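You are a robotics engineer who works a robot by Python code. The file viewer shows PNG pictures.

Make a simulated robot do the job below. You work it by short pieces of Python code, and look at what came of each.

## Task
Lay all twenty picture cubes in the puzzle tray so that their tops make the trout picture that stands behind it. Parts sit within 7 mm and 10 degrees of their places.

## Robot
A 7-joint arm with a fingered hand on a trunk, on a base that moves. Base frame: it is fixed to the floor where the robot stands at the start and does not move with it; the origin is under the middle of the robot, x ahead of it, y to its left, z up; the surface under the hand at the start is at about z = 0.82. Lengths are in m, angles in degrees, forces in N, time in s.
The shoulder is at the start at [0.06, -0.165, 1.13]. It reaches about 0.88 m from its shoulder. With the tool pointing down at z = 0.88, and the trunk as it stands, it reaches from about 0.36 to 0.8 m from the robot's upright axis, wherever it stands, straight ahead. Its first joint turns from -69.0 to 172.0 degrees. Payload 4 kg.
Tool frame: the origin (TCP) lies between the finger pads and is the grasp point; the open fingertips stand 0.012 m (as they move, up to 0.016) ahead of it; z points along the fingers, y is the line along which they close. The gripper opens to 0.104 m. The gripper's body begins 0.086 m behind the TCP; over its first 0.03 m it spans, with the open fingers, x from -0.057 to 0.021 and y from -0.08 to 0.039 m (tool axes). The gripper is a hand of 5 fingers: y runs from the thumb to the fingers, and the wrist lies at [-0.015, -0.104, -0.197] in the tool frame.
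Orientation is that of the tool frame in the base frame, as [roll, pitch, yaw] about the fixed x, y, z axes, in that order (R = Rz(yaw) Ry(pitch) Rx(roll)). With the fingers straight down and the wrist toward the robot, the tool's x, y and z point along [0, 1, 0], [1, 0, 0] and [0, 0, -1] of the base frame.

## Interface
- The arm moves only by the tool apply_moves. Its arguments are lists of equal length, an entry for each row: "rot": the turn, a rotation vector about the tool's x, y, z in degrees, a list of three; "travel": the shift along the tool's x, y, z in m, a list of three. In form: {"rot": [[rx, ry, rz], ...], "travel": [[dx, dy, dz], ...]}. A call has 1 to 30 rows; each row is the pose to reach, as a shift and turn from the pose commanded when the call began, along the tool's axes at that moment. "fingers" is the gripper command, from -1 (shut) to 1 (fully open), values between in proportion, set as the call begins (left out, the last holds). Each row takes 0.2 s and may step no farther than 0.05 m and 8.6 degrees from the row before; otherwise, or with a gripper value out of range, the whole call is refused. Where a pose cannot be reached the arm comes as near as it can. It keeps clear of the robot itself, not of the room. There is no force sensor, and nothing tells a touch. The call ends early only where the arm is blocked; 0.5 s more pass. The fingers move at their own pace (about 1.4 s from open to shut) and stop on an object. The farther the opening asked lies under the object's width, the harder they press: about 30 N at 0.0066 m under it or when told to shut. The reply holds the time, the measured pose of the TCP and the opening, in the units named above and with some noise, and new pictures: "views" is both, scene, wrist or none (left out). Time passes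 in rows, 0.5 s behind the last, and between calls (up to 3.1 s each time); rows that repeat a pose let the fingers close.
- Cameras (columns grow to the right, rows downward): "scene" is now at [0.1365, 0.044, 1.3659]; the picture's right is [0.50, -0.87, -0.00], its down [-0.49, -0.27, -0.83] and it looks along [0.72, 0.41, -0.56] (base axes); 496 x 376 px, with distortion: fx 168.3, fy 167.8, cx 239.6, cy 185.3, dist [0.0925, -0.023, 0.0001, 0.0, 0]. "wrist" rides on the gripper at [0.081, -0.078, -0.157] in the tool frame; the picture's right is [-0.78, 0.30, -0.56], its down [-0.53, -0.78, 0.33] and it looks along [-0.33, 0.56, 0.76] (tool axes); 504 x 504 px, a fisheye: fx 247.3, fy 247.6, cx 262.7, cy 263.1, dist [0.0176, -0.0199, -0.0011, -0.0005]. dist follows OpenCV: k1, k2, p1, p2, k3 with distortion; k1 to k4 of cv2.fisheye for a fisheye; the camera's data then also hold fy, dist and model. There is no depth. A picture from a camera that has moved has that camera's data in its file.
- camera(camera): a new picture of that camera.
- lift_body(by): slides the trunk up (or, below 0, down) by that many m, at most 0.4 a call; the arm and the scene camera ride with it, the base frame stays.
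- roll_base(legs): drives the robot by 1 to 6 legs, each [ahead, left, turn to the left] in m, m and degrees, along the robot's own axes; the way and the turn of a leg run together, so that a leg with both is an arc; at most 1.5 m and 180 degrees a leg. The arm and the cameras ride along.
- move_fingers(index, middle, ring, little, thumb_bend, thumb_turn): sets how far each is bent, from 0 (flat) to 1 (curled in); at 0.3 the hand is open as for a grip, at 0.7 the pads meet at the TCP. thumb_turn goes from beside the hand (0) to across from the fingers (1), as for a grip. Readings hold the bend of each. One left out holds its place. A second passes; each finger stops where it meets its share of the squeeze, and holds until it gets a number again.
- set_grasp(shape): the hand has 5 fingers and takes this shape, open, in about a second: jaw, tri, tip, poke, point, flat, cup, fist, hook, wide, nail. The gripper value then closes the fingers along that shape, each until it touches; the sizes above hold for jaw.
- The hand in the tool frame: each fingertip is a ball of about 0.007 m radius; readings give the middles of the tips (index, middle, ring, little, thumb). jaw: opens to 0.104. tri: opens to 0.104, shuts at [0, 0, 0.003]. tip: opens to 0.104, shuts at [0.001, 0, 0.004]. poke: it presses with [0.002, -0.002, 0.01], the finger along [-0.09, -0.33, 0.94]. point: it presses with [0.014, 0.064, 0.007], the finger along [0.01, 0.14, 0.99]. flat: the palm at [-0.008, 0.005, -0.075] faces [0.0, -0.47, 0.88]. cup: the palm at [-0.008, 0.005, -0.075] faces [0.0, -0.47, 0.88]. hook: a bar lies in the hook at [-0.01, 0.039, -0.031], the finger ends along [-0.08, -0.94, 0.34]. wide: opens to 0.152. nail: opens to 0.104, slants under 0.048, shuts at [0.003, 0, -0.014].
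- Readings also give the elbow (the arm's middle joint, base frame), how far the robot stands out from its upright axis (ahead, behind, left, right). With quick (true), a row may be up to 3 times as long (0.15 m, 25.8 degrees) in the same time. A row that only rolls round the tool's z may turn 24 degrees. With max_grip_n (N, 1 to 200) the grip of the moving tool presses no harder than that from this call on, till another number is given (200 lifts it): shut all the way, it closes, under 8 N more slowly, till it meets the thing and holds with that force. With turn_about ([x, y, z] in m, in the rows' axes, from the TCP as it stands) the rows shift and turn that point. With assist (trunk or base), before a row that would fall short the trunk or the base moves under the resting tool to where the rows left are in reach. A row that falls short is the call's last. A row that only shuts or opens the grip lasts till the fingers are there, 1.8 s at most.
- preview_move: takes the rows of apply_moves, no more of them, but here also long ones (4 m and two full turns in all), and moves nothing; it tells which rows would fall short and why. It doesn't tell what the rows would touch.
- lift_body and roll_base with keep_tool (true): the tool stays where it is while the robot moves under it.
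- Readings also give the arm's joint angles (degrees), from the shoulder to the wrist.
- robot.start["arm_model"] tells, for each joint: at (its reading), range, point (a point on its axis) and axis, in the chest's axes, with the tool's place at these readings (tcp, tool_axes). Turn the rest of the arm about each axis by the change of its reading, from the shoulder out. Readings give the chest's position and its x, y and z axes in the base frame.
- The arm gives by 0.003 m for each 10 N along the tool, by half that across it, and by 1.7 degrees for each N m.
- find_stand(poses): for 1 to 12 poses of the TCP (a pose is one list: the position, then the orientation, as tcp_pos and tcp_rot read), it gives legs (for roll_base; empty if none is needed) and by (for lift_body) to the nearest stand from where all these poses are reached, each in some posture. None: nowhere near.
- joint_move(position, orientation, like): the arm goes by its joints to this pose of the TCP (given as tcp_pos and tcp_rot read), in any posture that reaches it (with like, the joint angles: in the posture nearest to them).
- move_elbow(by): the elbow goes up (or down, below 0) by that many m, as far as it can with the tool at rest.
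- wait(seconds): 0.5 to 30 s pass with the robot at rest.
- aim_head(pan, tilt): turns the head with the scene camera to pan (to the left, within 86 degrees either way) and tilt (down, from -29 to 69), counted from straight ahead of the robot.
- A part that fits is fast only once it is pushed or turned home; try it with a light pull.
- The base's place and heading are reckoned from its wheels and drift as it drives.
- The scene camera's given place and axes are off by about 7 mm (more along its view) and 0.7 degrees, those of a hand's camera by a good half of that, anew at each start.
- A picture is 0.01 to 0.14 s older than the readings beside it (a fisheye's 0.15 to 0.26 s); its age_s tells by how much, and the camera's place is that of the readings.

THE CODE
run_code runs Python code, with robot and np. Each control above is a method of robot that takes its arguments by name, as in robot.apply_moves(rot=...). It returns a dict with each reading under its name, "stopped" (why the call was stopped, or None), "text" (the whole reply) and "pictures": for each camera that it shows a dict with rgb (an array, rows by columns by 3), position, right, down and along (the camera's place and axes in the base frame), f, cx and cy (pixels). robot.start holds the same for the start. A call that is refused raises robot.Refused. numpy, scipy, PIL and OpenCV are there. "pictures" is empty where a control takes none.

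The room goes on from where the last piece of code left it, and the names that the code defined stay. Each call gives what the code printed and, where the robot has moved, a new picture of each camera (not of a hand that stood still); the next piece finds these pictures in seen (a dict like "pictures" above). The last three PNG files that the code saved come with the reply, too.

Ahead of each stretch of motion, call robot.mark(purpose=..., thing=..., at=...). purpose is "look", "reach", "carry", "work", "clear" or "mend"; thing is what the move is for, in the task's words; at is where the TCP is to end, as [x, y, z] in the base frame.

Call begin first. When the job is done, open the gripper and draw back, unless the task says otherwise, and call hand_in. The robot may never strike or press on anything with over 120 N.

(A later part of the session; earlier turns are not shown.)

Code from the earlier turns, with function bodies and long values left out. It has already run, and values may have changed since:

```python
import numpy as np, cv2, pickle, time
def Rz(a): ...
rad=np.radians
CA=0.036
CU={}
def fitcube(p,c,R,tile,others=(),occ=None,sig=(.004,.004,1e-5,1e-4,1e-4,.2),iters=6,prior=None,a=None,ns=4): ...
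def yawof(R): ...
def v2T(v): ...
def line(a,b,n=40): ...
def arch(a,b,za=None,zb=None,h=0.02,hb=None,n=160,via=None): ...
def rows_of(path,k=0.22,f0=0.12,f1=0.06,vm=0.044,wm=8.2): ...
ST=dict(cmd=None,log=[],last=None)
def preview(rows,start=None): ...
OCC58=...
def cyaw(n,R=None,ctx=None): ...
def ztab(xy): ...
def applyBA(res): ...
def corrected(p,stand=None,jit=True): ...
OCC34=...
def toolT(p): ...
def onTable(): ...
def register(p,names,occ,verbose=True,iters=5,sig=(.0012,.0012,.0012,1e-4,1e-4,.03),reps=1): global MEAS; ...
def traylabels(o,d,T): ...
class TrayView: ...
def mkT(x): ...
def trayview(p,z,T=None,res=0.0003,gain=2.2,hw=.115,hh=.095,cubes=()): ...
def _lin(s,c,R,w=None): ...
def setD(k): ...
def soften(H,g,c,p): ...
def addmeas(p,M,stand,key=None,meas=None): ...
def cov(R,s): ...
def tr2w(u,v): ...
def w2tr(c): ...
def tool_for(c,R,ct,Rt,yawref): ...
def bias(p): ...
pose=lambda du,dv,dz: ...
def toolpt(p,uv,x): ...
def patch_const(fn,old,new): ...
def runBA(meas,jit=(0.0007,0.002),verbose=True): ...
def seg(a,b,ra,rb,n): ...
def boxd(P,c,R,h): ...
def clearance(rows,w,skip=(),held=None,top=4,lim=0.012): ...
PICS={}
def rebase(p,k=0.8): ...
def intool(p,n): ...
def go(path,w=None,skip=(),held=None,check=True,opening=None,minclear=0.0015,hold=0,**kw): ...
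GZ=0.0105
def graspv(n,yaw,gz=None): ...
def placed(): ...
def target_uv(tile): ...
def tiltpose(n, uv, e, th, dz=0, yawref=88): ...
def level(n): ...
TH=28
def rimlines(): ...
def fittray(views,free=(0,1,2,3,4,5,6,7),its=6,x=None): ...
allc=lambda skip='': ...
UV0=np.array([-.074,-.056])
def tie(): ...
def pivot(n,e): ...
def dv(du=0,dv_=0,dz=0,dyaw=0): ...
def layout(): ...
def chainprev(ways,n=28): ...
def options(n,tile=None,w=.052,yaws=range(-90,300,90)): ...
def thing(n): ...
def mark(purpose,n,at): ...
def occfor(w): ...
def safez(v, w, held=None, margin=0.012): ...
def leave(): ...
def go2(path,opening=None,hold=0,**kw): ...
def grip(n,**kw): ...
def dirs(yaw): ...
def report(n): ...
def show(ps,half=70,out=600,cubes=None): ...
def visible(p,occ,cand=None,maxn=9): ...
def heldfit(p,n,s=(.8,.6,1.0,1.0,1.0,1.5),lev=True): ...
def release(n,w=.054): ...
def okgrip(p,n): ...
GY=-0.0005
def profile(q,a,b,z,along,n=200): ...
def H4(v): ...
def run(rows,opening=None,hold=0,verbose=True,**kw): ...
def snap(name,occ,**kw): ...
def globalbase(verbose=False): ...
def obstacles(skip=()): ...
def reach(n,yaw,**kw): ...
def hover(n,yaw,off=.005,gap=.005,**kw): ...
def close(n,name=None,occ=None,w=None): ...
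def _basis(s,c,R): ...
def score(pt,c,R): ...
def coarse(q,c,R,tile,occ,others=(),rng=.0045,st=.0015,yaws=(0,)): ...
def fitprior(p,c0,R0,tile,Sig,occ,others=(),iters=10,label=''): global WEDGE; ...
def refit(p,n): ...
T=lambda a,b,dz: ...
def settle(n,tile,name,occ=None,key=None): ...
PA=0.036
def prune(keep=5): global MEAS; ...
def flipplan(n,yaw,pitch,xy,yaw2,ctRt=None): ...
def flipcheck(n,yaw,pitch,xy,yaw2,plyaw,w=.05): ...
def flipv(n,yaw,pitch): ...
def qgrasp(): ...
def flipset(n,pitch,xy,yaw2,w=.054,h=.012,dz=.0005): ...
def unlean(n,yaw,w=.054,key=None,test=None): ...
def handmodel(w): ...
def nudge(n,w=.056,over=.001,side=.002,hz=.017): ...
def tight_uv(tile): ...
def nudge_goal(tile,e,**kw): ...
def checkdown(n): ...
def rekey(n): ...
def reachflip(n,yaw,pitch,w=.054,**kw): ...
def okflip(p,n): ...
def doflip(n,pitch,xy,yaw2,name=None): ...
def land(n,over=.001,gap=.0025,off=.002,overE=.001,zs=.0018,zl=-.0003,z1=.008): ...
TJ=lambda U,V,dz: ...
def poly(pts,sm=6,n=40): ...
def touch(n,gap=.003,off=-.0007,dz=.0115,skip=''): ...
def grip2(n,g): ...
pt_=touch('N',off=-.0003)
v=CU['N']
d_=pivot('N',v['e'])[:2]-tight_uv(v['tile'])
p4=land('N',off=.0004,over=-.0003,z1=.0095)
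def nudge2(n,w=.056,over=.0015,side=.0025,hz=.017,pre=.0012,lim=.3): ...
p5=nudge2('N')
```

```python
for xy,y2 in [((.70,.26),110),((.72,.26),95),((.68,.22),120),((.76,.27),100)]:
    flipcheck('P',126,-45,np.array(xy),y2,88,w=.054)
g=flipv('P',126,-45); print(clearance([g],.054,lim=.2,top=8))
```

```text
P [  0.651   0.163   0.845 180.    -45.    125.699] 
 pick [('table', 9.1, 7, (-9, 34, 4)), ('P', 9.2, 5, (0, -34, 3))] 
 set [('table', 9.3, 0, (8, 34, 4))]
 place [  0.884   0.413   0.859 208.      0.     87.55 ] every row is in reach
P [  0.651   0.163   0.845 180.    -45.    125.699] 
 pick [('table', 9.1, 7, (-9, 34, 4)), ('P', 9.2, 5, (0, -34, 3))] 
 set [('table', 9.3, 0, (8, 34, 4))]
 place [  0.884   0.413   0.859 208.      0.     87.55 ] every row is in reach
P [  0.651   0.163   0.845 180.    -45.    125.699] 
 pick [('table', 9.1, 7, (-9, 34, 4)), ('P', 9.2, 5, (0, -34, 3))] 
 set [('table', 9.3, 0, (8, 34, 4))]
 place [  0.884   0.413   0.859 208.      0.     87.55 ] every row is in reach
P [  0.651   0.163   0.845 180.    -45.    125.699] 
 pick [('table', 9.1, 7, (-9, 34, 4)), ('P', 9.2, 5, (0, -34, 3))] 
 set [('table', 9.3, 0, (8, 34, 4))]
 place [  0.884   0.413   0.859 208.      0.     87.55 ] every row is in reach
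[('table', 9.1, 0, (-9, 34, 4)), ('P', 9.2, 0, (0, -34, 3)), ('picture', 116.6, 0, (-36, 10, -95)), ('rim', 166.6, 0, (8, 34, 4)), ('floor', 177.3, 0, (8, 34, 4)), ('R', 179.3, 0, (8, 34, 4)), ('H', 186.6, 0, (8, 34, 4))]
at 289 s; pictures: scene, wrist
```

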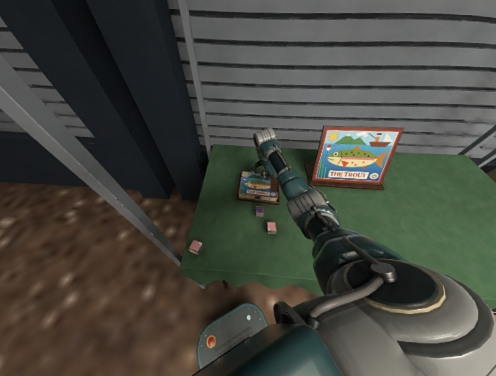

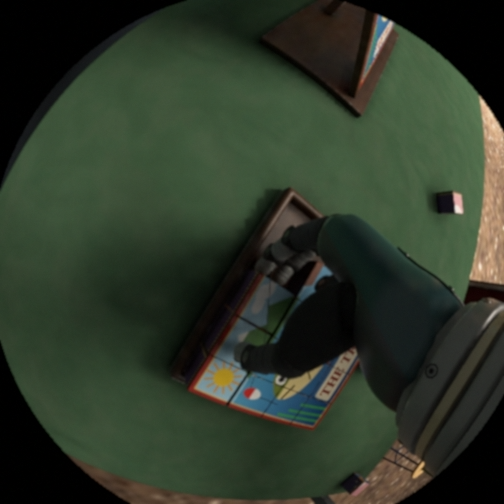

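```python
p1=reachflip('P',126,-45,w=.056); print(okflip(p1,'P')); show([p1],out=700,half=80)
```

```text
clear [('N', 4.3, 0, (-9, 35, 4)), ('L', 5.6, 0, (-9, 40, -13)), ('P', 10.1, 55, (0, -35, 3)), ('rim', 11.3, 0, (8, 35, 4))]
t294.0 n23 err [-2.6 -0.5  1.2] [ 0.   0.  -0.4] w 0.0566 q [-25  49  32  56 114 -85 -51] el [0.37 0.1  1.09]
   bias [-1.7 -0.7  0.9  0.  -0.1 -0.4]
P in tool [-0.9  1.2 10.8] yaw -0.0 seen RAL
True
at 294 s; pictures: scene, wrist, a.png
```

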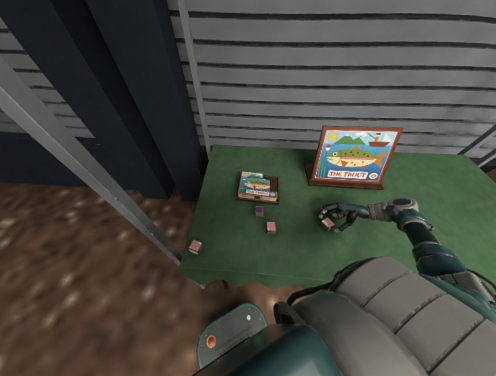

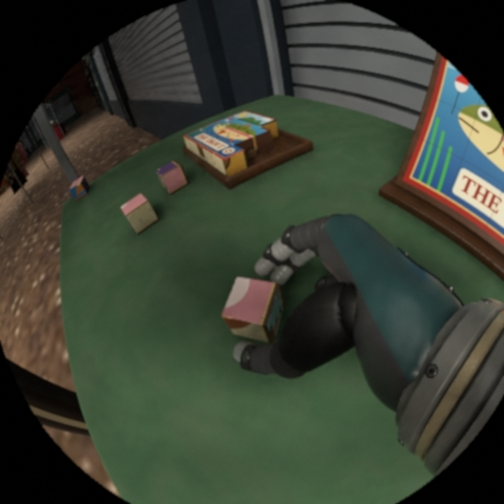

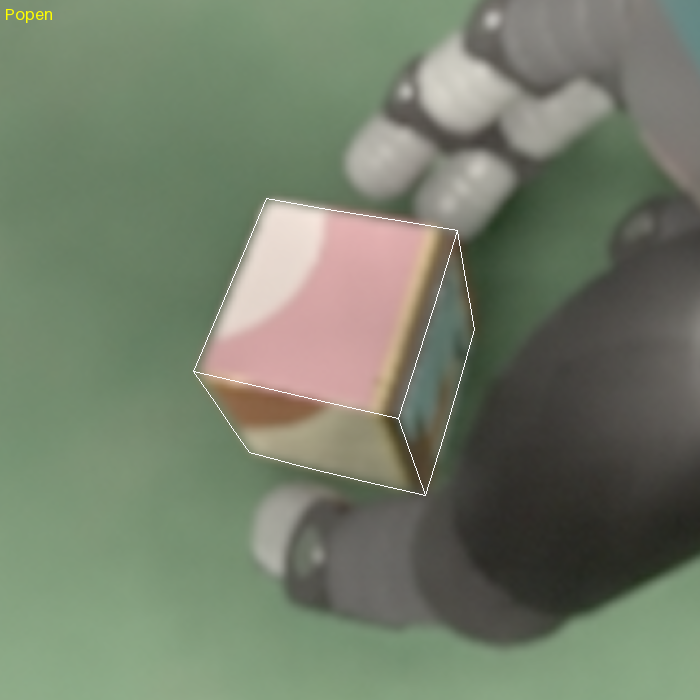

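```python
p2,p3=doflip('P',-45,np.array([.70,.25]),110); show([p2,p3],out=700,half=80)
```

```text
t296.2 n1 err [-1.5 -0.4  0.7] [-0.   0.  -0.1] w 0.0334 q [-26  49  32  56 114 -85 -51] el [0.37 0.1  1.09]
   bias [-0.7 -0.5  0.1  0.1  0.  -0.2]
P closed [0.6458 0.1669 0.8371] tool mm [-1.5  1.  10. ] free turn [0.5 0.3 0.2] rms 5.0 depth -0.9
   tips [[8.7, 21.7, 3.6], [-9.1, 22.2, 3.8], [-0.5, -23.6, 2.8]]
set [  0.6963   0.2573   0.8437 179.5035  44.9433 109.6493] [('table', 8.9, 58, (8, 24, 4))]
t300.3 n18 err [-1.8  0.2  2.3] [ 0.3 -0.1  0.4] w 0.0315 q [-26  24  10 116 -24 -62   8] el [0.27 0.18 1.  ]
   bias [-1.1  1.1 -0.6  0.1 -0.1  0.4]
P [0.6982 0.2507 0.8365] tool mm [-1.3  0.1 10.5] free turn [ 1.7 -0.8  0.9] rms 4.7 depth -1.0
[ -0.4  -0.5 -71.1] [-1.8  0.7 -0.6]
at 300 s; pictures: scene, wrist, a.png
```

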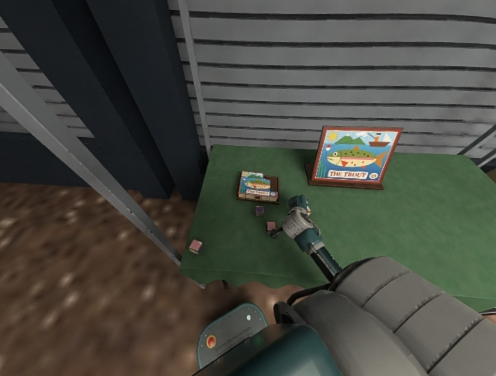

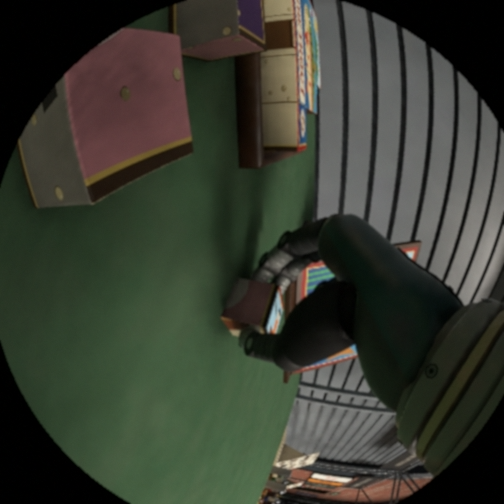

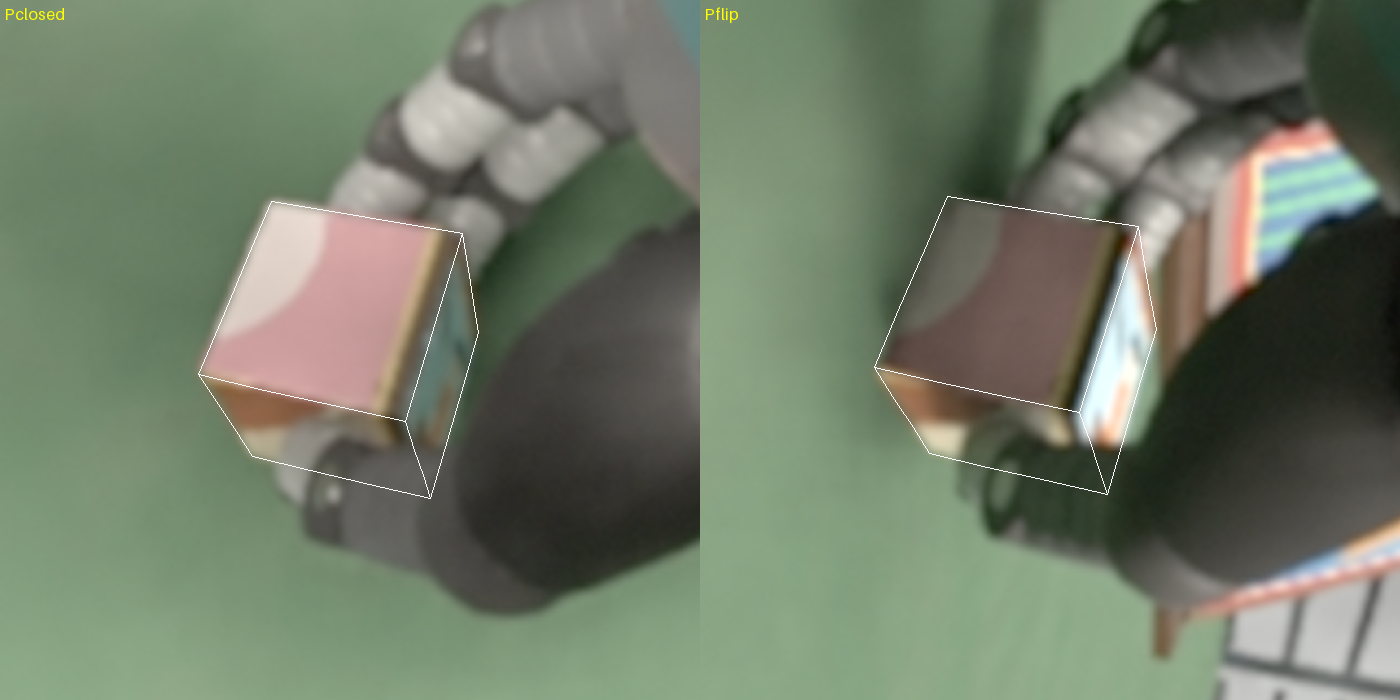

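```python
def regrip90(n,yaw,test,w=.054,key=None,gz=None):
    v=CU[n]; v.update(c=np.r_[v['c'][:2],ztab(v['c'])+CA/2],R=Rz(rad(yawof(v['R']))),Rb=np.eye(3),key=key or n+'2',held=False)
    g=graspv(n,yaw,gz); c0=ST['cmd'].copy(); zs=ztab(v['c'])+CA+.006+.012
    a1=c0.copy(); a1[2]=zs+.002; a1[4]*=.72; a1[:2]=g[:2]+(c0-g)[:2]; b1=g.copy(); b1[2]=zs
    path=np.r_[line(c0,a1),arch(a1,b1,h=.008)[40:-40],line(b1,g)]
    cl=clearance(path[::4],w,top=6,lim=.02); print('clear',cl)
    if any(c[1]<1.5 for c in cl): raise RuntimeError('too close')
    P_,R_=v2T(g); v['ct']=R_.T@(v['c']-P_); v['Rt']=R_.T@v['R']; r_,c_=v['tile']; e,sl=dirs(test)
    t=tiltpose(n,UV0+[c_*PA,(3-r_)*PA],e,TH,yawref=test); print('place',np.round(t,3)); assert abs(t[5]-test)<3
    rows=np.r_[path[9::15],g[None],arch(g,t,za=.885,zb=.885,n=20)[38:62:3],[t]]; tx=preview(rows); print(tx[:200]); assert tx.startswith('every')
    mark('reach',n,g); r=go2(path,opening=w,hold=2); ST['w']=w; ST['back']=None
    p=snap(n+'open2',OCC58,skip=n,verbose=False); q=corrected(p); c1,R1=coarse(q,v['c'],v['R'],v['tile'],OCC58,rng=.003)
    f=fitcube(q,c1,R1,v['tile'],occ=OCC58,sig=(.004,.004,.0003,.01,.01,.1),iters=8); v.update(c=np.r_[f['c'][:2],v['c'][2]],R=Rz(rad(yawof(f['R'])))); p['fit']=f
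    ct,Rt=intool(p,n); print(n,'in tool',np.round(ct*1e3,1),'yaw %.1f'%((yawof(Rt)+45)%90-45),'rms %.1f'%f['rms']); rebase(p); tie(); return p
p4=regrip90('P',19,-2); print(okgrip(p4,'P')); show([p4],out=700,half=80)
```

```text
clear [('table', 8.2, 0, (8, 34, 4)), ('P', 9.2, 56, (0, -34, 3))]
place [  0.867   0.397   0.859 208.      0.     -2.45 ]
every row is in reach
fingertips at the last pose, as now bent (base frame): [[0.875, 0.377, 0.846], [0.859, 0.378, 0.846], [0.841, 0.372, 0.917], [0.83, 0.372, 0.923], [0.869, 0.418, 0.868]]
t306.1 n22 err [-1.7  0.5  0.8] [-0.2  0.1 -0.2] w 0.0538 q [  0   6  29 108 -30 -97  65] el [0.34 0.34 0.96]
   bias [ 1.   0.6  1.2 -0.3  0.1 -0.1]
P in tool [-0.1 -1.  11.7] yaw -1.7 rms 4.5
True
at 306 s; pictures: scene, wrist, a.png
```

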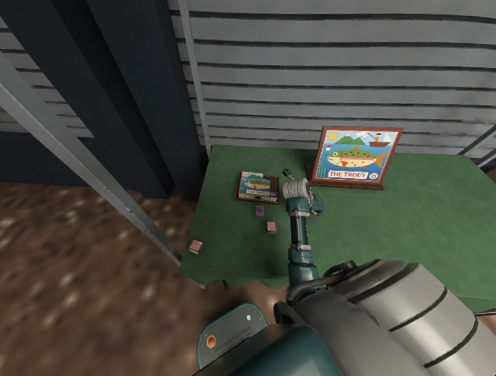

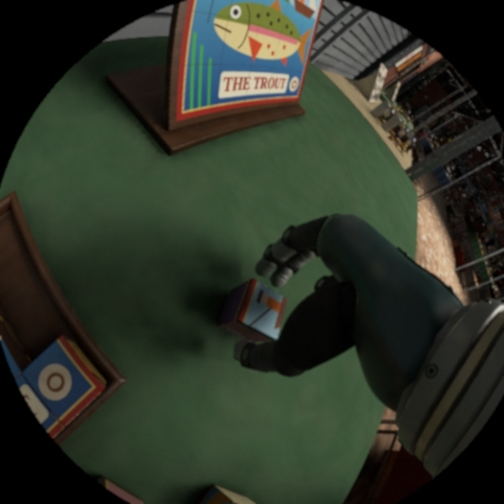

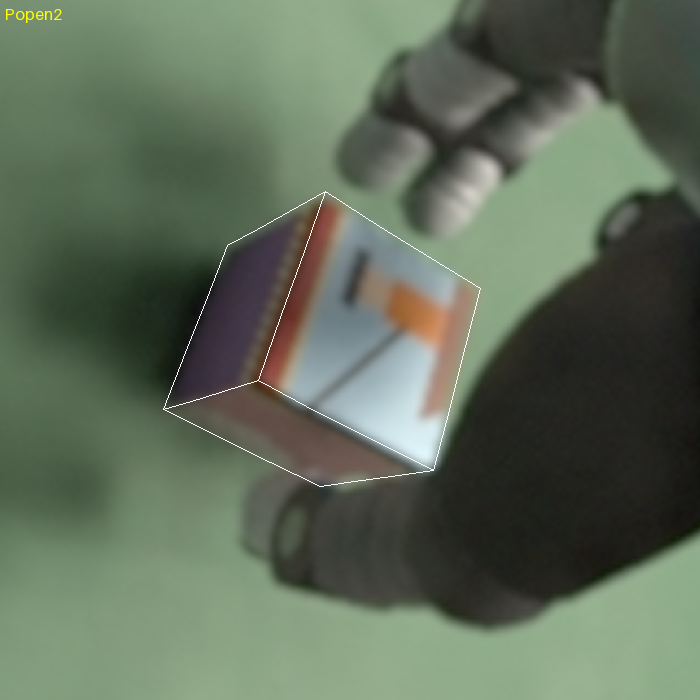

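```python
p2=grip('P'); assert abs(CU['P']['ct'][2]-GZ)<.004 and ST['last']['gripper_width']<.036
p3=hover('P',-2,dz=.0145); print(list(p3['M'])); layout(); show([p2,p3],out=700,half=90)
```

```text
t307.4 n1 err [-2.7 -0.2 -0.2] [ 0.1  0.  -0.1] w 0.0316 q [  0   6  29 108 -30 -97  65] el [0.34 0.34 0.96]
   bias [ 0.1  0.1  0.  -0.   0.  -0. ]
P closed [0.6973 0.2482 0.8372] tool mm [-2.7  1.8 11.4] free turn [ 0.2 -0.8 -0.3] rms 3.5 depth -0.4
   tips [[8.5, 23.5, 3.7], [-8.7, 23.4, 3.3], [0.0, -23.6, 2.7]]
clear [('cube-L', 4.8, 54, ''), ('cube-rim', 9.1, 59, ''), ('cube-N', 9.1, 59, ''), ('cube-O', 11.4, 59, '')]
t311.3 n13 err [-1.7 -0.4  0.3] [ 0.  -0.   0.1] w 0.0317 q [  42    9   36   63  -27 -102   85] el [0.54 0.43 1.05]
   bias [ 0.1  0.4 -0.  -0.1  0.   0. ]
P [0.8721 0.3973 0.8643] tool mm [-2.6  1.4 11.9] free turn [-0.1 -0.2 -0.4] rms 4.2 depth -1.2
   flat place - target mm [ 4.4  5.3 14.2]
['N', 'T', 'O', 'E', 'J']
   J  0.6  2.0 -1.0 | T  0.5  2.3 -1.0 | N  1.0  2.4  0.0 |                  |                 
   B  0.3  0.4 -0.5 | E  0.0  0.1  0.1 | O  0.4 -0.1 -0.2 | L  0.6 -0.1  1.0 |                 
   M  0.1  0.9 -0.5 | C  0.4  0.1 -0.2 | Q  0.8  0.1 -0.4 | A  0.8 -0.3  0.1 |                 
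   D -0.0 -0.0 -0.4 | I  0.2 -0.0 -0.1 | F  0.3 -0.4 -0.1 | S  0.2 -0.4 -0.1 | R  0.3 -0.6  0.1
at 311 s; pictures: scene, wrist, a.png
```

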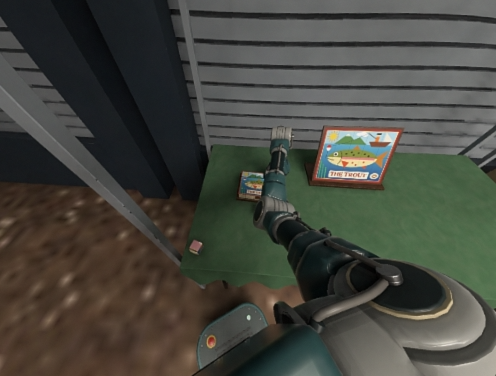

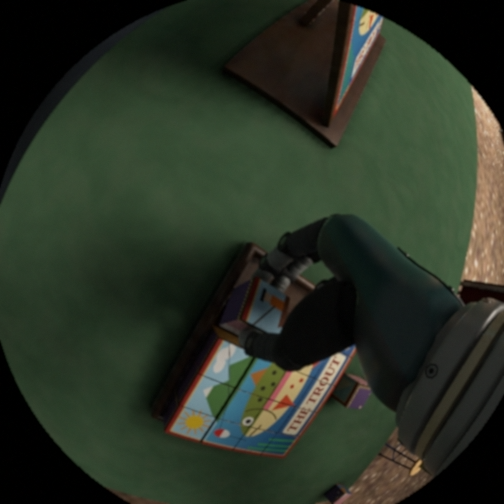

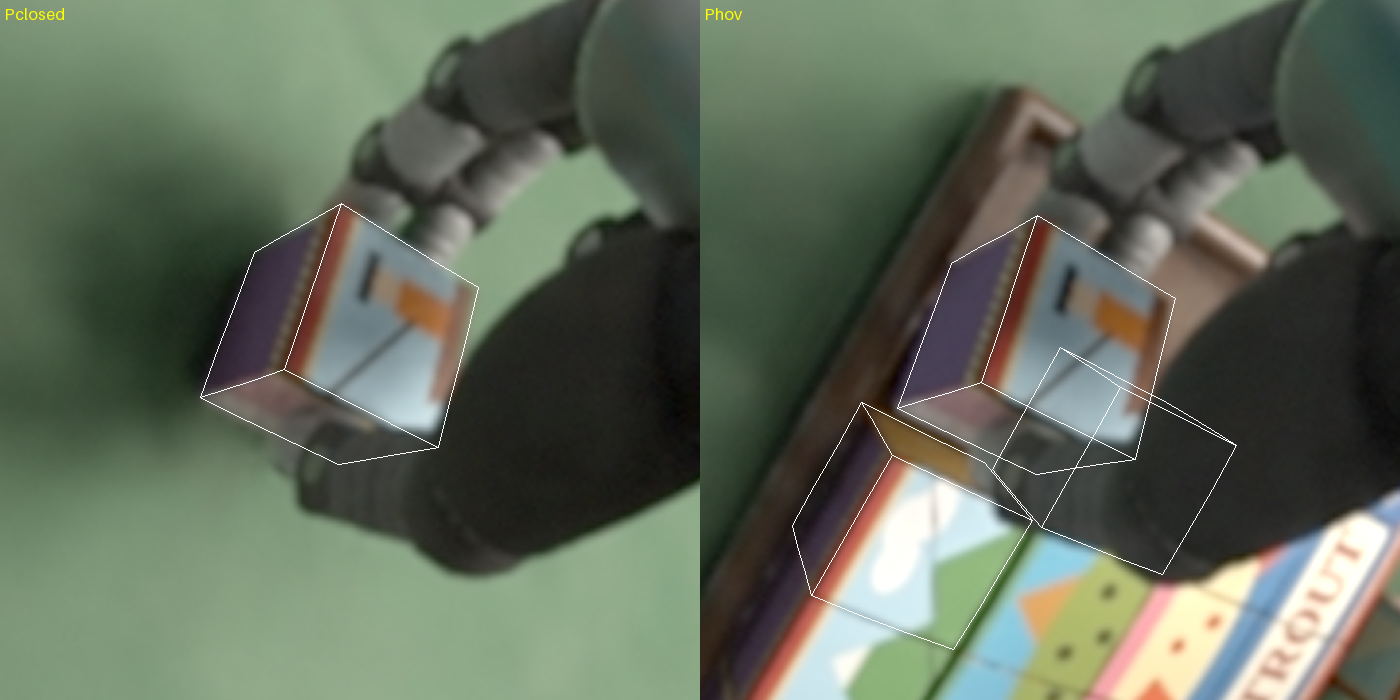

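```python
pt_=touch('P',off=-.0003); v=CU['P']; d_=pivot('P',v['e'])[:2]-tight_uv(v['tile']); print(d_*1e3)
assert -d_@v['sl']<.0012 and np.abs(pt_['fit']['dev']).max()<5
p4=land('P',off=.0004,over=0,z1=.0095); print(checkdown('P'),clearance([ST['cmd']],.034),clearance([ST['cmd']],.056)); show([pt_,p4],out=700,half=90)
```

```text
t312.4 n3 err [-1.8 -0.9  1.3] [ 0.  -0.   0.1] w 0.0295 q [  41    8   36   64  -28 -102   85] el [0.53 0.43 1.05]
   bias [-0.4  0.  -0.1 -0.1 -0.1 -0.1]
P [0.8665 0.3996 0.8614] tool mm [-2.5  0.8 12.3] free turn [-0.1 -0.6  0.3] rms 3.8 depth -1.0
   flat place - target mm [ 2.5 -0.5 11.2]
   seen NTOEJQB
[ 3.1629 -0.4841]
t314.1 n6 err [ 0.4 -1.1  0.4] [ 0.  -0.  -0.1] w 0.032 q [  41    8   37   62  -27 -100   86] el [0.54 0.43 1.05]
   bias [ 0.3  0.2  0.2 -0.  -0.1 -0.3]
P [0.867  0.3999 0.8501] tool mm [-2.7  0.7 12.3] free turn [ 0.8 -1.1 -0.5] rms 3.5 depth 0.1
   flat place - target mm [ 2.3  0.3 -0.1]
True [('N', 8.3, 0, (0, -25, 3)), ('rim', 10.5, 0, (8, 24, 4))] [('rim', 4.9, 0, (8, 35, 4)), ('N', 6.9, 0, (0, -35, 3)), ('floor', 7.9, 0, (8, 35, 4))]
at 314 s; pictures: scene, wrist, a.png
```

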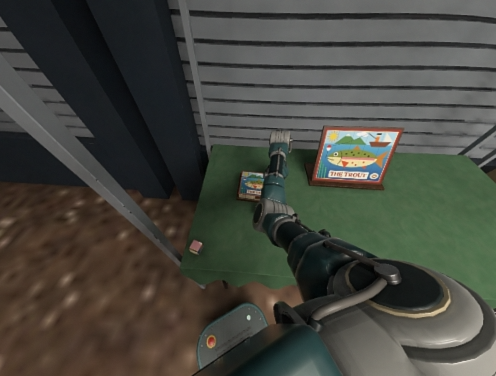

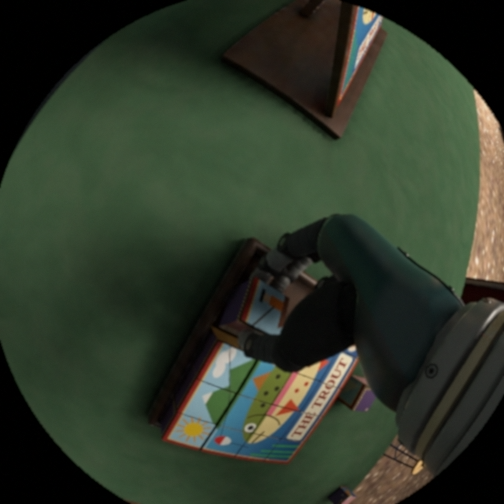

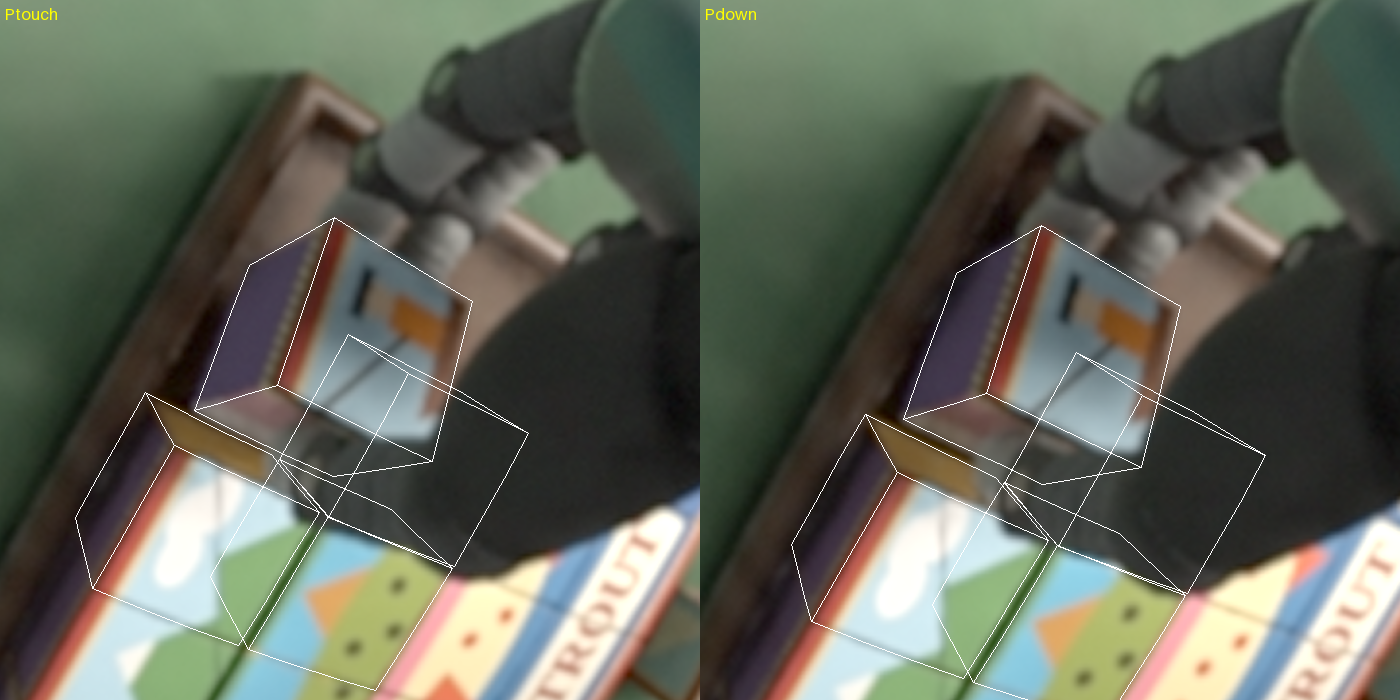

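```python
p5=nudge2('P',over=.003,side=0.0,pre=0.0); show([p5],out=800,half=100)
for xy,y2 in [((.66,.56),85),((.64,.54),80),((.68,.58),88),((.62,.52),80)]:
    flipcheck('K',74,-45,np.array(xy),y2,88,w=.056)
```

```text
nudge [ 1.1 25.8  1.6] [('L', 4.4, 19, (-9, 35, 4)), ('rim', 4.9, 0, (8, 35, 4)), ('N', 6.8, 1, (0, -35, 3)), ('floor', 7.9, 0, (8, 35, 4))]
t317.2 n8 err [-1.6 -1.1  0.4] [0.2 0.3 0.5] w 0.0567 q [  42    6   36   61  -28 -100   88] el [0.53 0.44 1.05]
   bias [ 0.3 -1.2 -1.7  0.2  0.1  0.4] rms 3.0 vis 0.85 seen NTJEP
   J  0.6  1.7 -1.0 | T  0.5  2.2 -1.0 | N  0.7  2.1 -0.3 | P  0.4  2.9 -0.7 |                 
   B  0.3  0.2 -0.5 | E  0.1 -0.2  0.1 | O  0.4 -0.3 -0.1 | L  0.6 -0.3  1.1 |                 
   M  0.1  0.9 -0.5 | C  0.3 -0.1 -0.2 | Q  0.8 -0.1 -0.4 | A  0.8 -0.4  0.1 |                 
   D -0.0 -0.0 -0.4 | I  0.2 -0.0 -0.1 | F  0.3 -0.4 -0.1 | S  0.2 -0.5 -0.1 | R  0.3 -0.6  0.1
K [  0.503   0.672   0.845 180.    -45.     73.933] 
 pick [('table', 9.4, 7, (-9, 35, 4)), ('K', 10.1, 5, (0, -35, 3))] 
 set [('table', 9.5, 0, (8, 34, 4)), ('pole', 49.8, 0, (-15, -104, -197))]
 place [  0.81    0.38    0.859 208.      0.     87.55 ] every row is in reach
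K [  0.503   0.672   0.845 180.    -45.     73.933] 
 pick [('table', 9.4, 7, (-9, 35, 4)), ('K', 10.1, 5, (0, -35, 3))] 
 set [('table', 9.5, 0, (8, 34, 4))]
 place [  0.81    0.38    0.859 208.      0.     87.55 ] every row is in reach
K [  0.503   0.672   0.845 180.    -45.     73.933] 
 pick [('table', 9.4, 7, (-9, 35, 4)), ('K', 10.1, 5, (0, -35, 3))] 
 set [('table', 9.5, 0, (8, 34, 4))]
 place [  0.81    0.38    0.859 208.      0.     87.55 ] every row is in reach
K [  0.503   0.672   0.845 180.    -45.     73.933] 
 pick [('table', 9.4, 7, (-9, 35, 4)), ('K', 10.1, 5, (0, -35, 3))] 
 set [('table', 9.5, 0, (8, 34, 4))]
 place [  0.81    0.38    0.859 208.      0.     87.55 ] every row is in reach
at 317 s; pictures: scene, wrist, a.png
```

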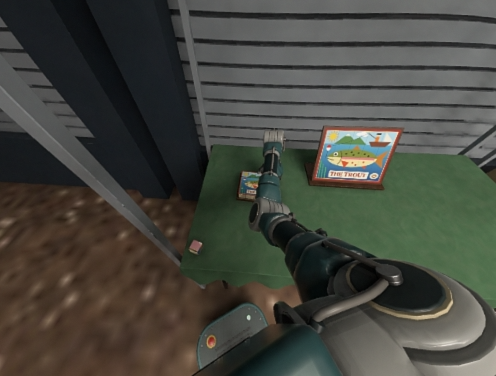

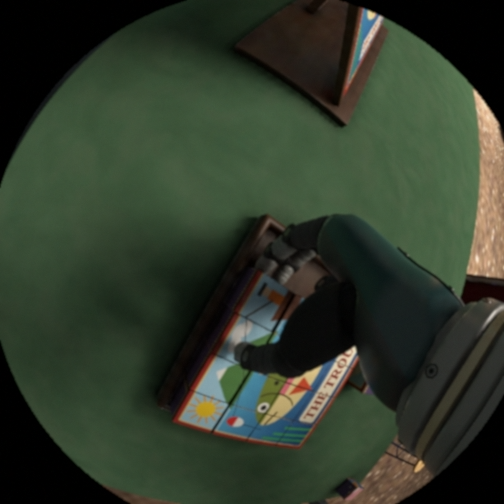

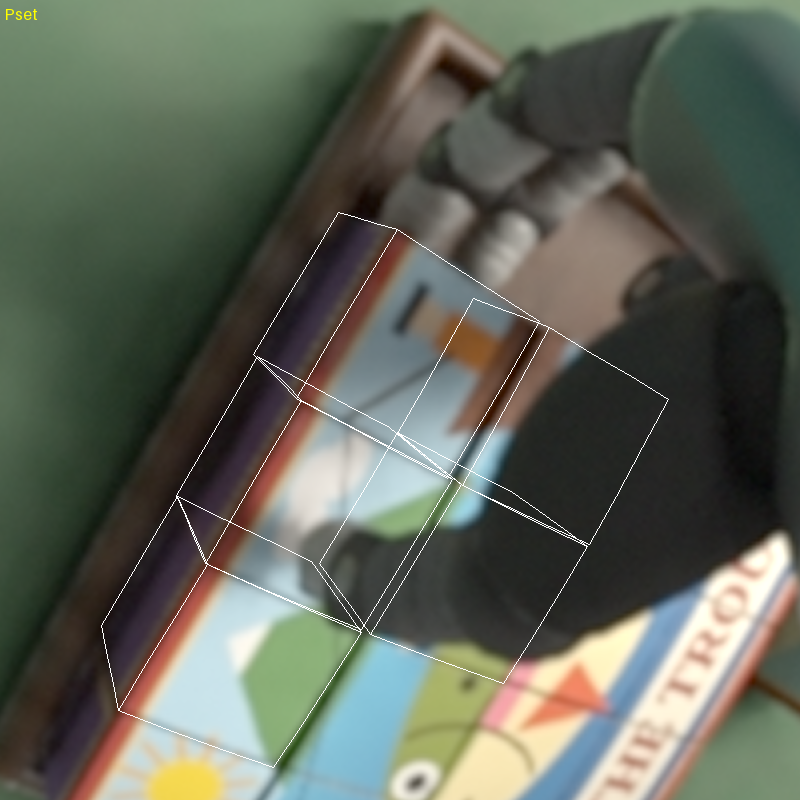

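```python
globalbase()
def poled(rows,w=.056):
    O=[o for o in obstacles() if o[0]=='pole']; S=handmodel(w); best=9
    for v in np.array(rows).reshape(-1,6):
        p,R=v2T(v); P=p+S[:,:3]@R.T
        for n,c,Rb,h in O: best=min(best,(boxd(P,c,Rb,h)-S[:,3]).min())
    return round(best*1e3)
print([o for o in obstacles() if o[0]=='pole'])
g=flipv('K',74,-45); c1,pre=leave(); path=np.r_[pre,arch(c1,g,za=safez(c1,.056,margin=.004),zb=safez(g,.056,margin=.004),h=.025)]
print(poled(path[::4]),clearance(path[16::4],.056)); rows=rows_of(path); print(len(rows),preview(rows))
for xy,y2 in [((.64,.54),80),((.65,.53),75),((.63,.52),75)]:
    g,s,rg,c,Rc,held=flipplan('K',74,-45,np.array(xy),y2); pp=arch(g,s,za=g[2]+.01,zb=s[2]+.012,h=.012,hb=.024); print(xy,poled(pp[::4]),clearance(pp[::4],.056,skip='K',lim=.03,top=6))
```

```text
[('pole', array([0.468, 0.787, 1.   ]), array([[1., 0., 0.],
       [0., 1., 0.],
       [0., 0., 1.]]), array([0.018, 0.018, 1.   ]))]
79 [('P', 3.0, 0, (-9, 35, 4)), ('L', 8.7, 0, (-9, 35, 4)), ('K', 10.1, 55, (0, -35, 3))]
19 every row is in reach
fingertips at the last pose, as now bent (base frame): [[0.539, 0.67, 0.848], [0.536, 0.658, 0.836], [0.48, 0.619, 0.866], [0.475, 0.607, 0.863], [0.468, 0.683, 0.843]]
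(0.64, 0.54) 32 [('table', 9.4, 0, (-9, 35, 4)), ('pole', 31.6, 31, (86, -87, -169))]
(0.65, 0.53) 39 [('table', 9.4, 0, (-9, 35, 4)), ('pole', 39.2, 30, (86, -87, -169))]
(0.63, 0.52) 39 [('table', 9.4, 0, (-9, 35, 4)), ('pole', 38.9, 31, (86, -87, -169))]
at 317 s; pictures: scene, wrist
```

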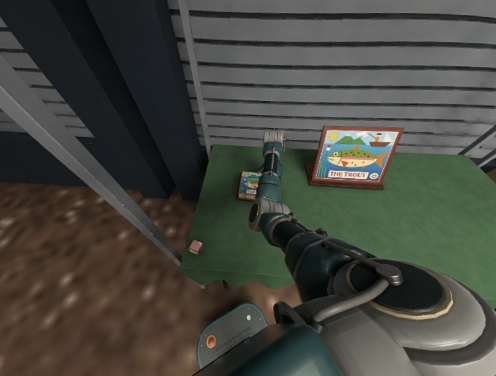

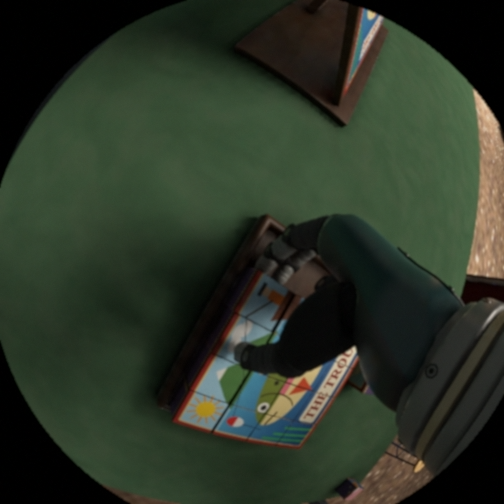

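```python
_flipset0=flipset
def flipset(n,pitch,xy,yaw2,**kw):
    path,s,rg,c,Rc,cl=_flipset0(n,pitch,xy,yaw2,**kw)
    if n=='K':
        p0,p1_=path[0,4],path[-1,4]; u=np.clip((path[:,4]-p0)/(p1_-p0),0,1); path[:,4]=p0+(p1_-p0)*u**2; print('pole',poled(path[::3],.034)); assert poled(path[::3],.034)>45
        cl=clearance(path[6::4],.034,held=(CU[n]['ct'],CU[n]['Rt']),top=6); print(cl)
    return path,s,rg,c,Rc,cl
p1=reachflip('K',74,-45,w=.056); print(okflip(p1,'K')); show([p1],out=700,half=80)
```

```text
clear [('P', 3.0, 0, (-9, 35, 4)), ('L', 8.7, 0, (-9, 35, 4)), ('K', 10.1, 55, (0, -35, 3))]
t322.0 n19 err [ 0.1 -1.6  0.6] [ 0.2  0.2 -0.3] w 0.0561 q [-20  14 -39 118 -45 -57 116] el [0.25 0.25 0.97]
   bias [-0.1 -1.5  0.2  0.   0.1 -0.2]
K in tool [ 0.9 -0.9 11.7] yaw -0.0 seen DIFSR
True
at 322 s; pictures: scene, wrist, a.png
```

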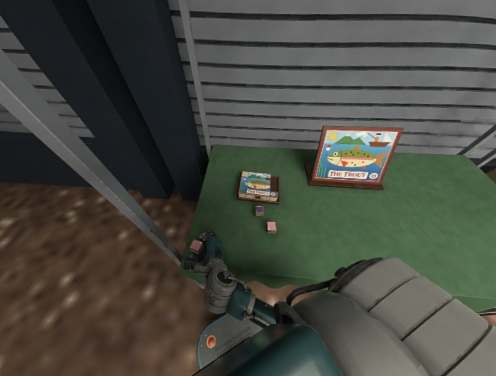

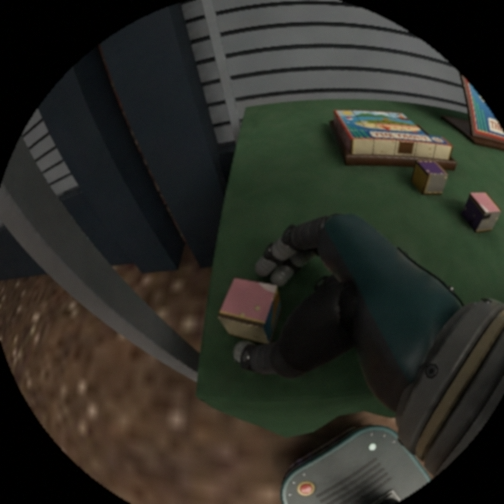

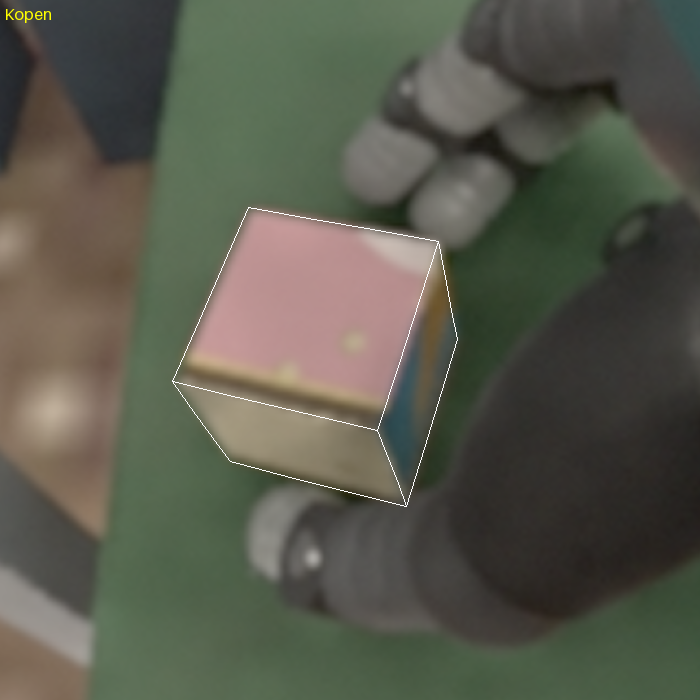

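```python
p2,p3=doflip('K',-45,np.array([.645,.53]),78); show([p2,p3],out=700,half=80)
```

```text
t323.5 n1 err [ 0.3 -0.3  0.4] [ 0.2  0.1 -0.2] w 0.0325 q [-20  14 -39 118 -45 -57 116] el [0.25 0.25 0.97]
   bias [ 0.   0.1 -0.2  0.1  0.  -0.1]
K closed [0.5066 0.6779 0.8374] tool mm [ 0.5  1.3 11. ] free turn [-1.1  0.8 -1.2] rms 3.8 depth 1.6
   tips [[9.6, 23.0, 4.3], [-8.9, 24.0, 3.8], [-0.7, -23.5, 2.8]]
set [  0.6453   0.5375   0.8459 179.7893  45.0951  77.8508] [('table', 11.0, 58, (8, 24, 4)), ('pole', 36.9, 29, (86, -87, -169))]
pole 63
[('table', 11.0, 58, (8, 24, 4))]
t327.6 n18 err [-0.6  0.3  0.5] [ 0.  -0.1  0. ] w 0.0307 q [  15    1  -28   86  -48 -114   37] el [0.39 0.42 0.97]
   bias [ 0.8 -0.6  0.6 -0.2 -0.2 -0.1]
K [0.6463 0.5297 0.8379] tool mm [ 1.1  1.7 11.1] free turn [ 2.8 -0.4  3. ] rms 3.3 depth -0.5
[   0.2   -0.1 -105.5] [ 1.3 -0.3  0.5]
at 328 s; pictures: scene, wrist, a.png
```

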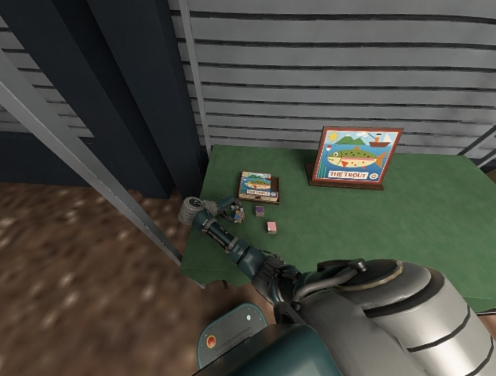

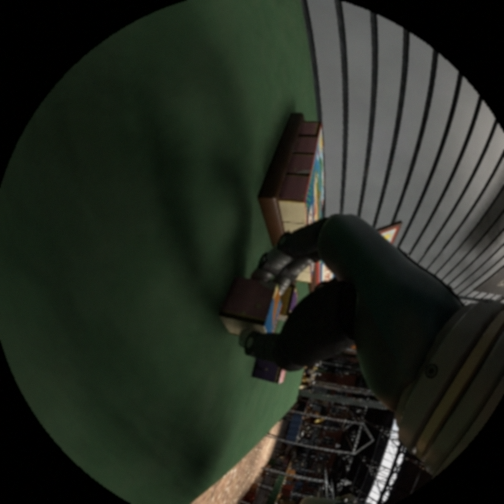

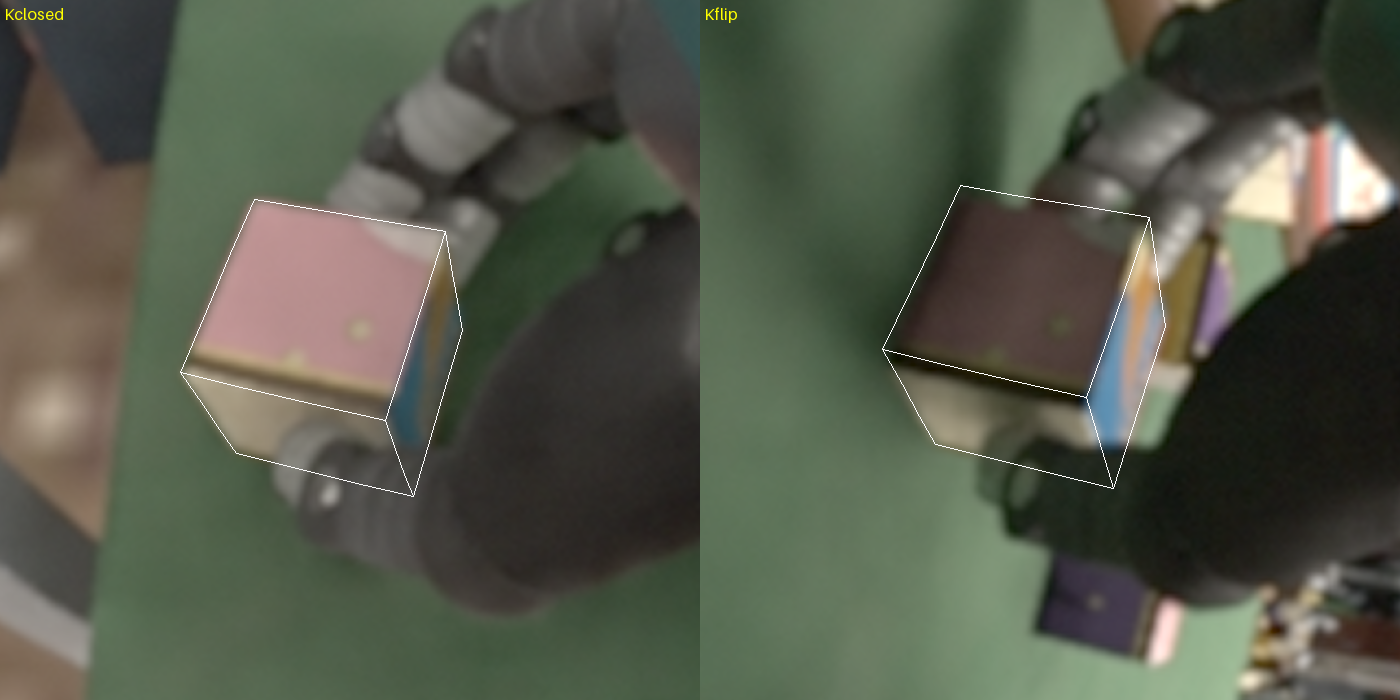

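```python
v=CU['K']; P_,R_=toolT(p3); fc=p2['fit']; ct=fc['ct'].copy(); ct[1]=.0003; v['c']=P_+R_@ct; v['R']=R_@fc['Rt']; print(v['c'],yawof(v['R']))
p4=unlean('K',78,test=88); print(okgrip(p4,'K')); show([p4],out=700,half=80)
```

```text
[0.6449 0.5297 0.8384] -101.42523459608714
clear [('K', 9.1, 0, (-9, 34, 4)), ('table', 11.2, 0, (8, 34, 4))]
every row is in reach
fingertips at the last pose, as now bent (base frame): [[0.828, 0.388, 0.845], [0.828, 0.37, 0.844], [0.831, 0.354, 0.916], [0.832, 0.343, 0.921], [0.786, 0.381, 0.868]]
t331.8 n13 err [-0.1  0.3 -0.1] [0.2 0.  0. ] w 0.0545 q [ -4  13 -15 117 -20 -89  56] el [0.33 0.3  0.96]
   bias [ 0.7  0.5 -1.5  0.1 -0.  -0.1]
K in tool [-1.3 -0.6  9. ] yaw 0.2 rms 2.7
True
at 332 s; pictures: scene, wrist, a.png
```

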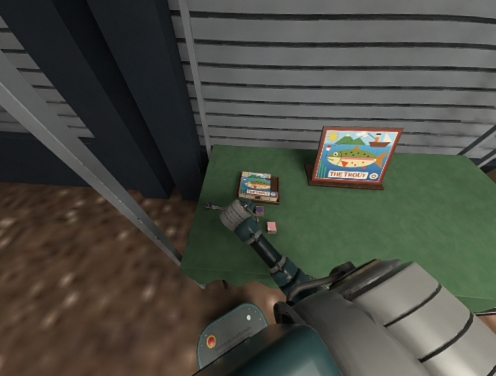

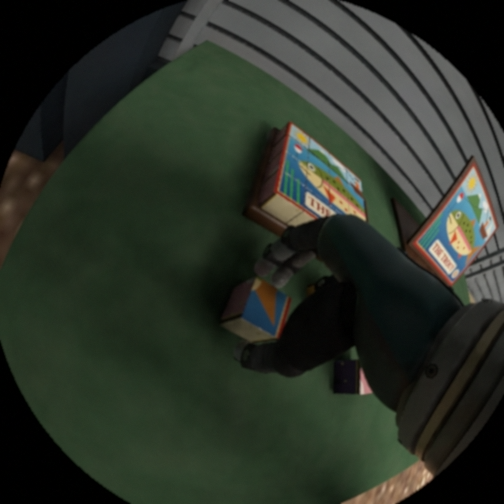

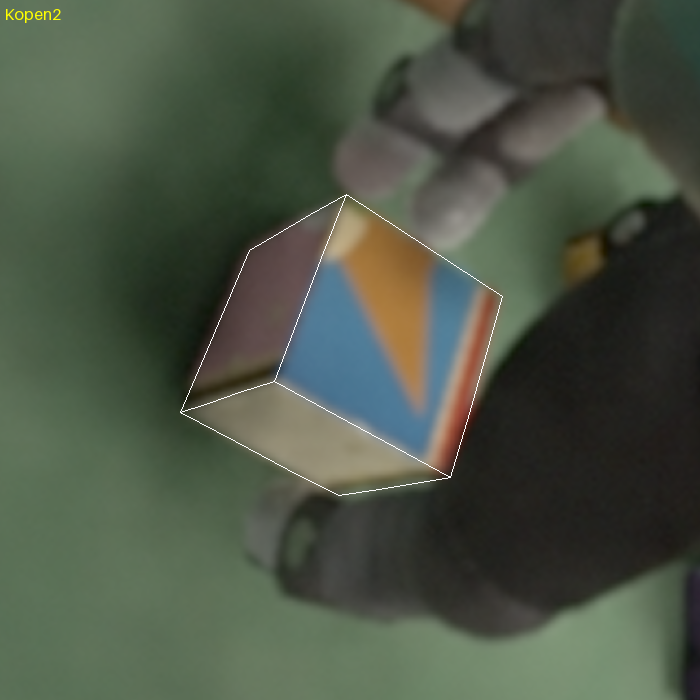

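```python
P_,R_=v2T(ST['cmd']); g=ST['cmd'].copy(); g[:3]+=R_@[-.003,0,-.001]
p2=grip2('K',g); assert abs(CU['K']['ct'][2]-GZ)<.004 and ST['last']['gripper_width']<.036
p3=hover('K',88,dz=.0145); print(list(p3['M'])); layout(); show([p2,p3],out=700,half=90)
```

```text
t332.6 n2 err [-1.3 -0.3  0.7] [0.1 0.  0.1] w 0.0383 q [ -4  13 -15 117 -20 -89  56] el [0.34 0.3  0.96]
   bias [-1.   0.  -1.1 -0.1  0.1  0. ]
K closed [0.6435 0.5299 0.8373] tool mm [ 2.6 -1.3  9.1] free turn [2.5 0.5 0.9] rms 2.9 depth -3.5
   tips [[8.6, 25.7, 4.3], [-9.3, 25.4, 4.5], [-0.5, -28.1, 2.9]]
Traceback (most recent call last):
  File "code131", line 3, in <module>
    p2=grip2('K',g); assert abs(CU['K']['ct'][2]-GZ)<.004 and ST['last']['gripper_width']<.036
                            ^^^^^^^^^^^^^^^^^^^^^^^^^^^^^^^^^^^^^^^^^^^^^^^^^^^^^^^^^^^^^^^^^^
AssertionError
at 333 s; pictures: scene, wrist
```

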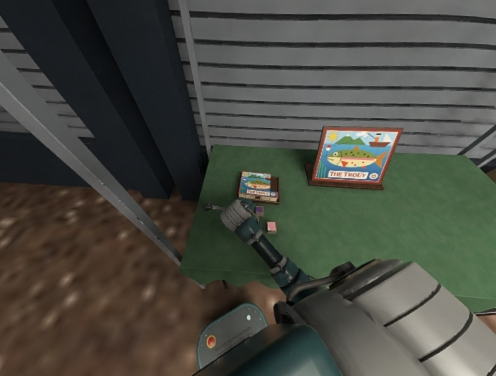

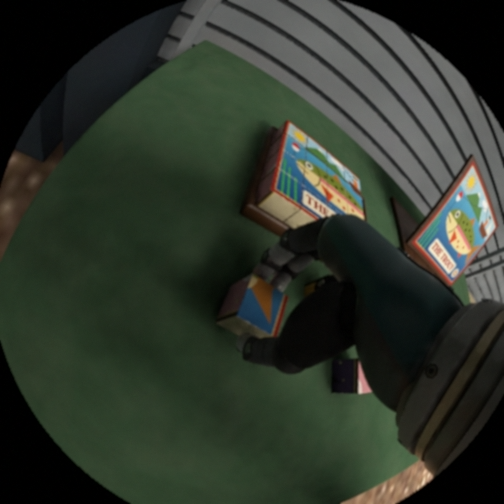

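```python
r=robot.camera(camera='wrist'); print(r['text'][:600]); print(r.keys())
p=snap('Kclosed2',OCC34,verbose=False); v=CU['K']; P_,R_=toolT(p); ct=R_.T@(v['c']-P_); ct[1]=GY; c0=P_+R_@ct; c0[2]=v['c'][2]
f=fitprior(p,c0,v['R'],v['tile'],cov(np.eye(3),(2,2,.3,1,1,4)),p['occ'],label='K closed'); v.update(c=f['c'],R=f['R'],ct=f['ct'],Rt=f['Rt']); p['fit']=f; show([PICS['Kclosed'],p],out=700,half=70)
```

```text
taken
dict_keys(['stopped', 'text', 'taken', 'pictures'])
   bias [-1.1  0.  -1.2 -0.   0.1  0. ]
K closed [0.6436 0.5297 0.8374] tool mm [ 2.5 -1.2  9. ] free turn [ 1.2 -0.2  0.3] rms 2.8 depth -2.4
at 333 s; pictures: a.png
```

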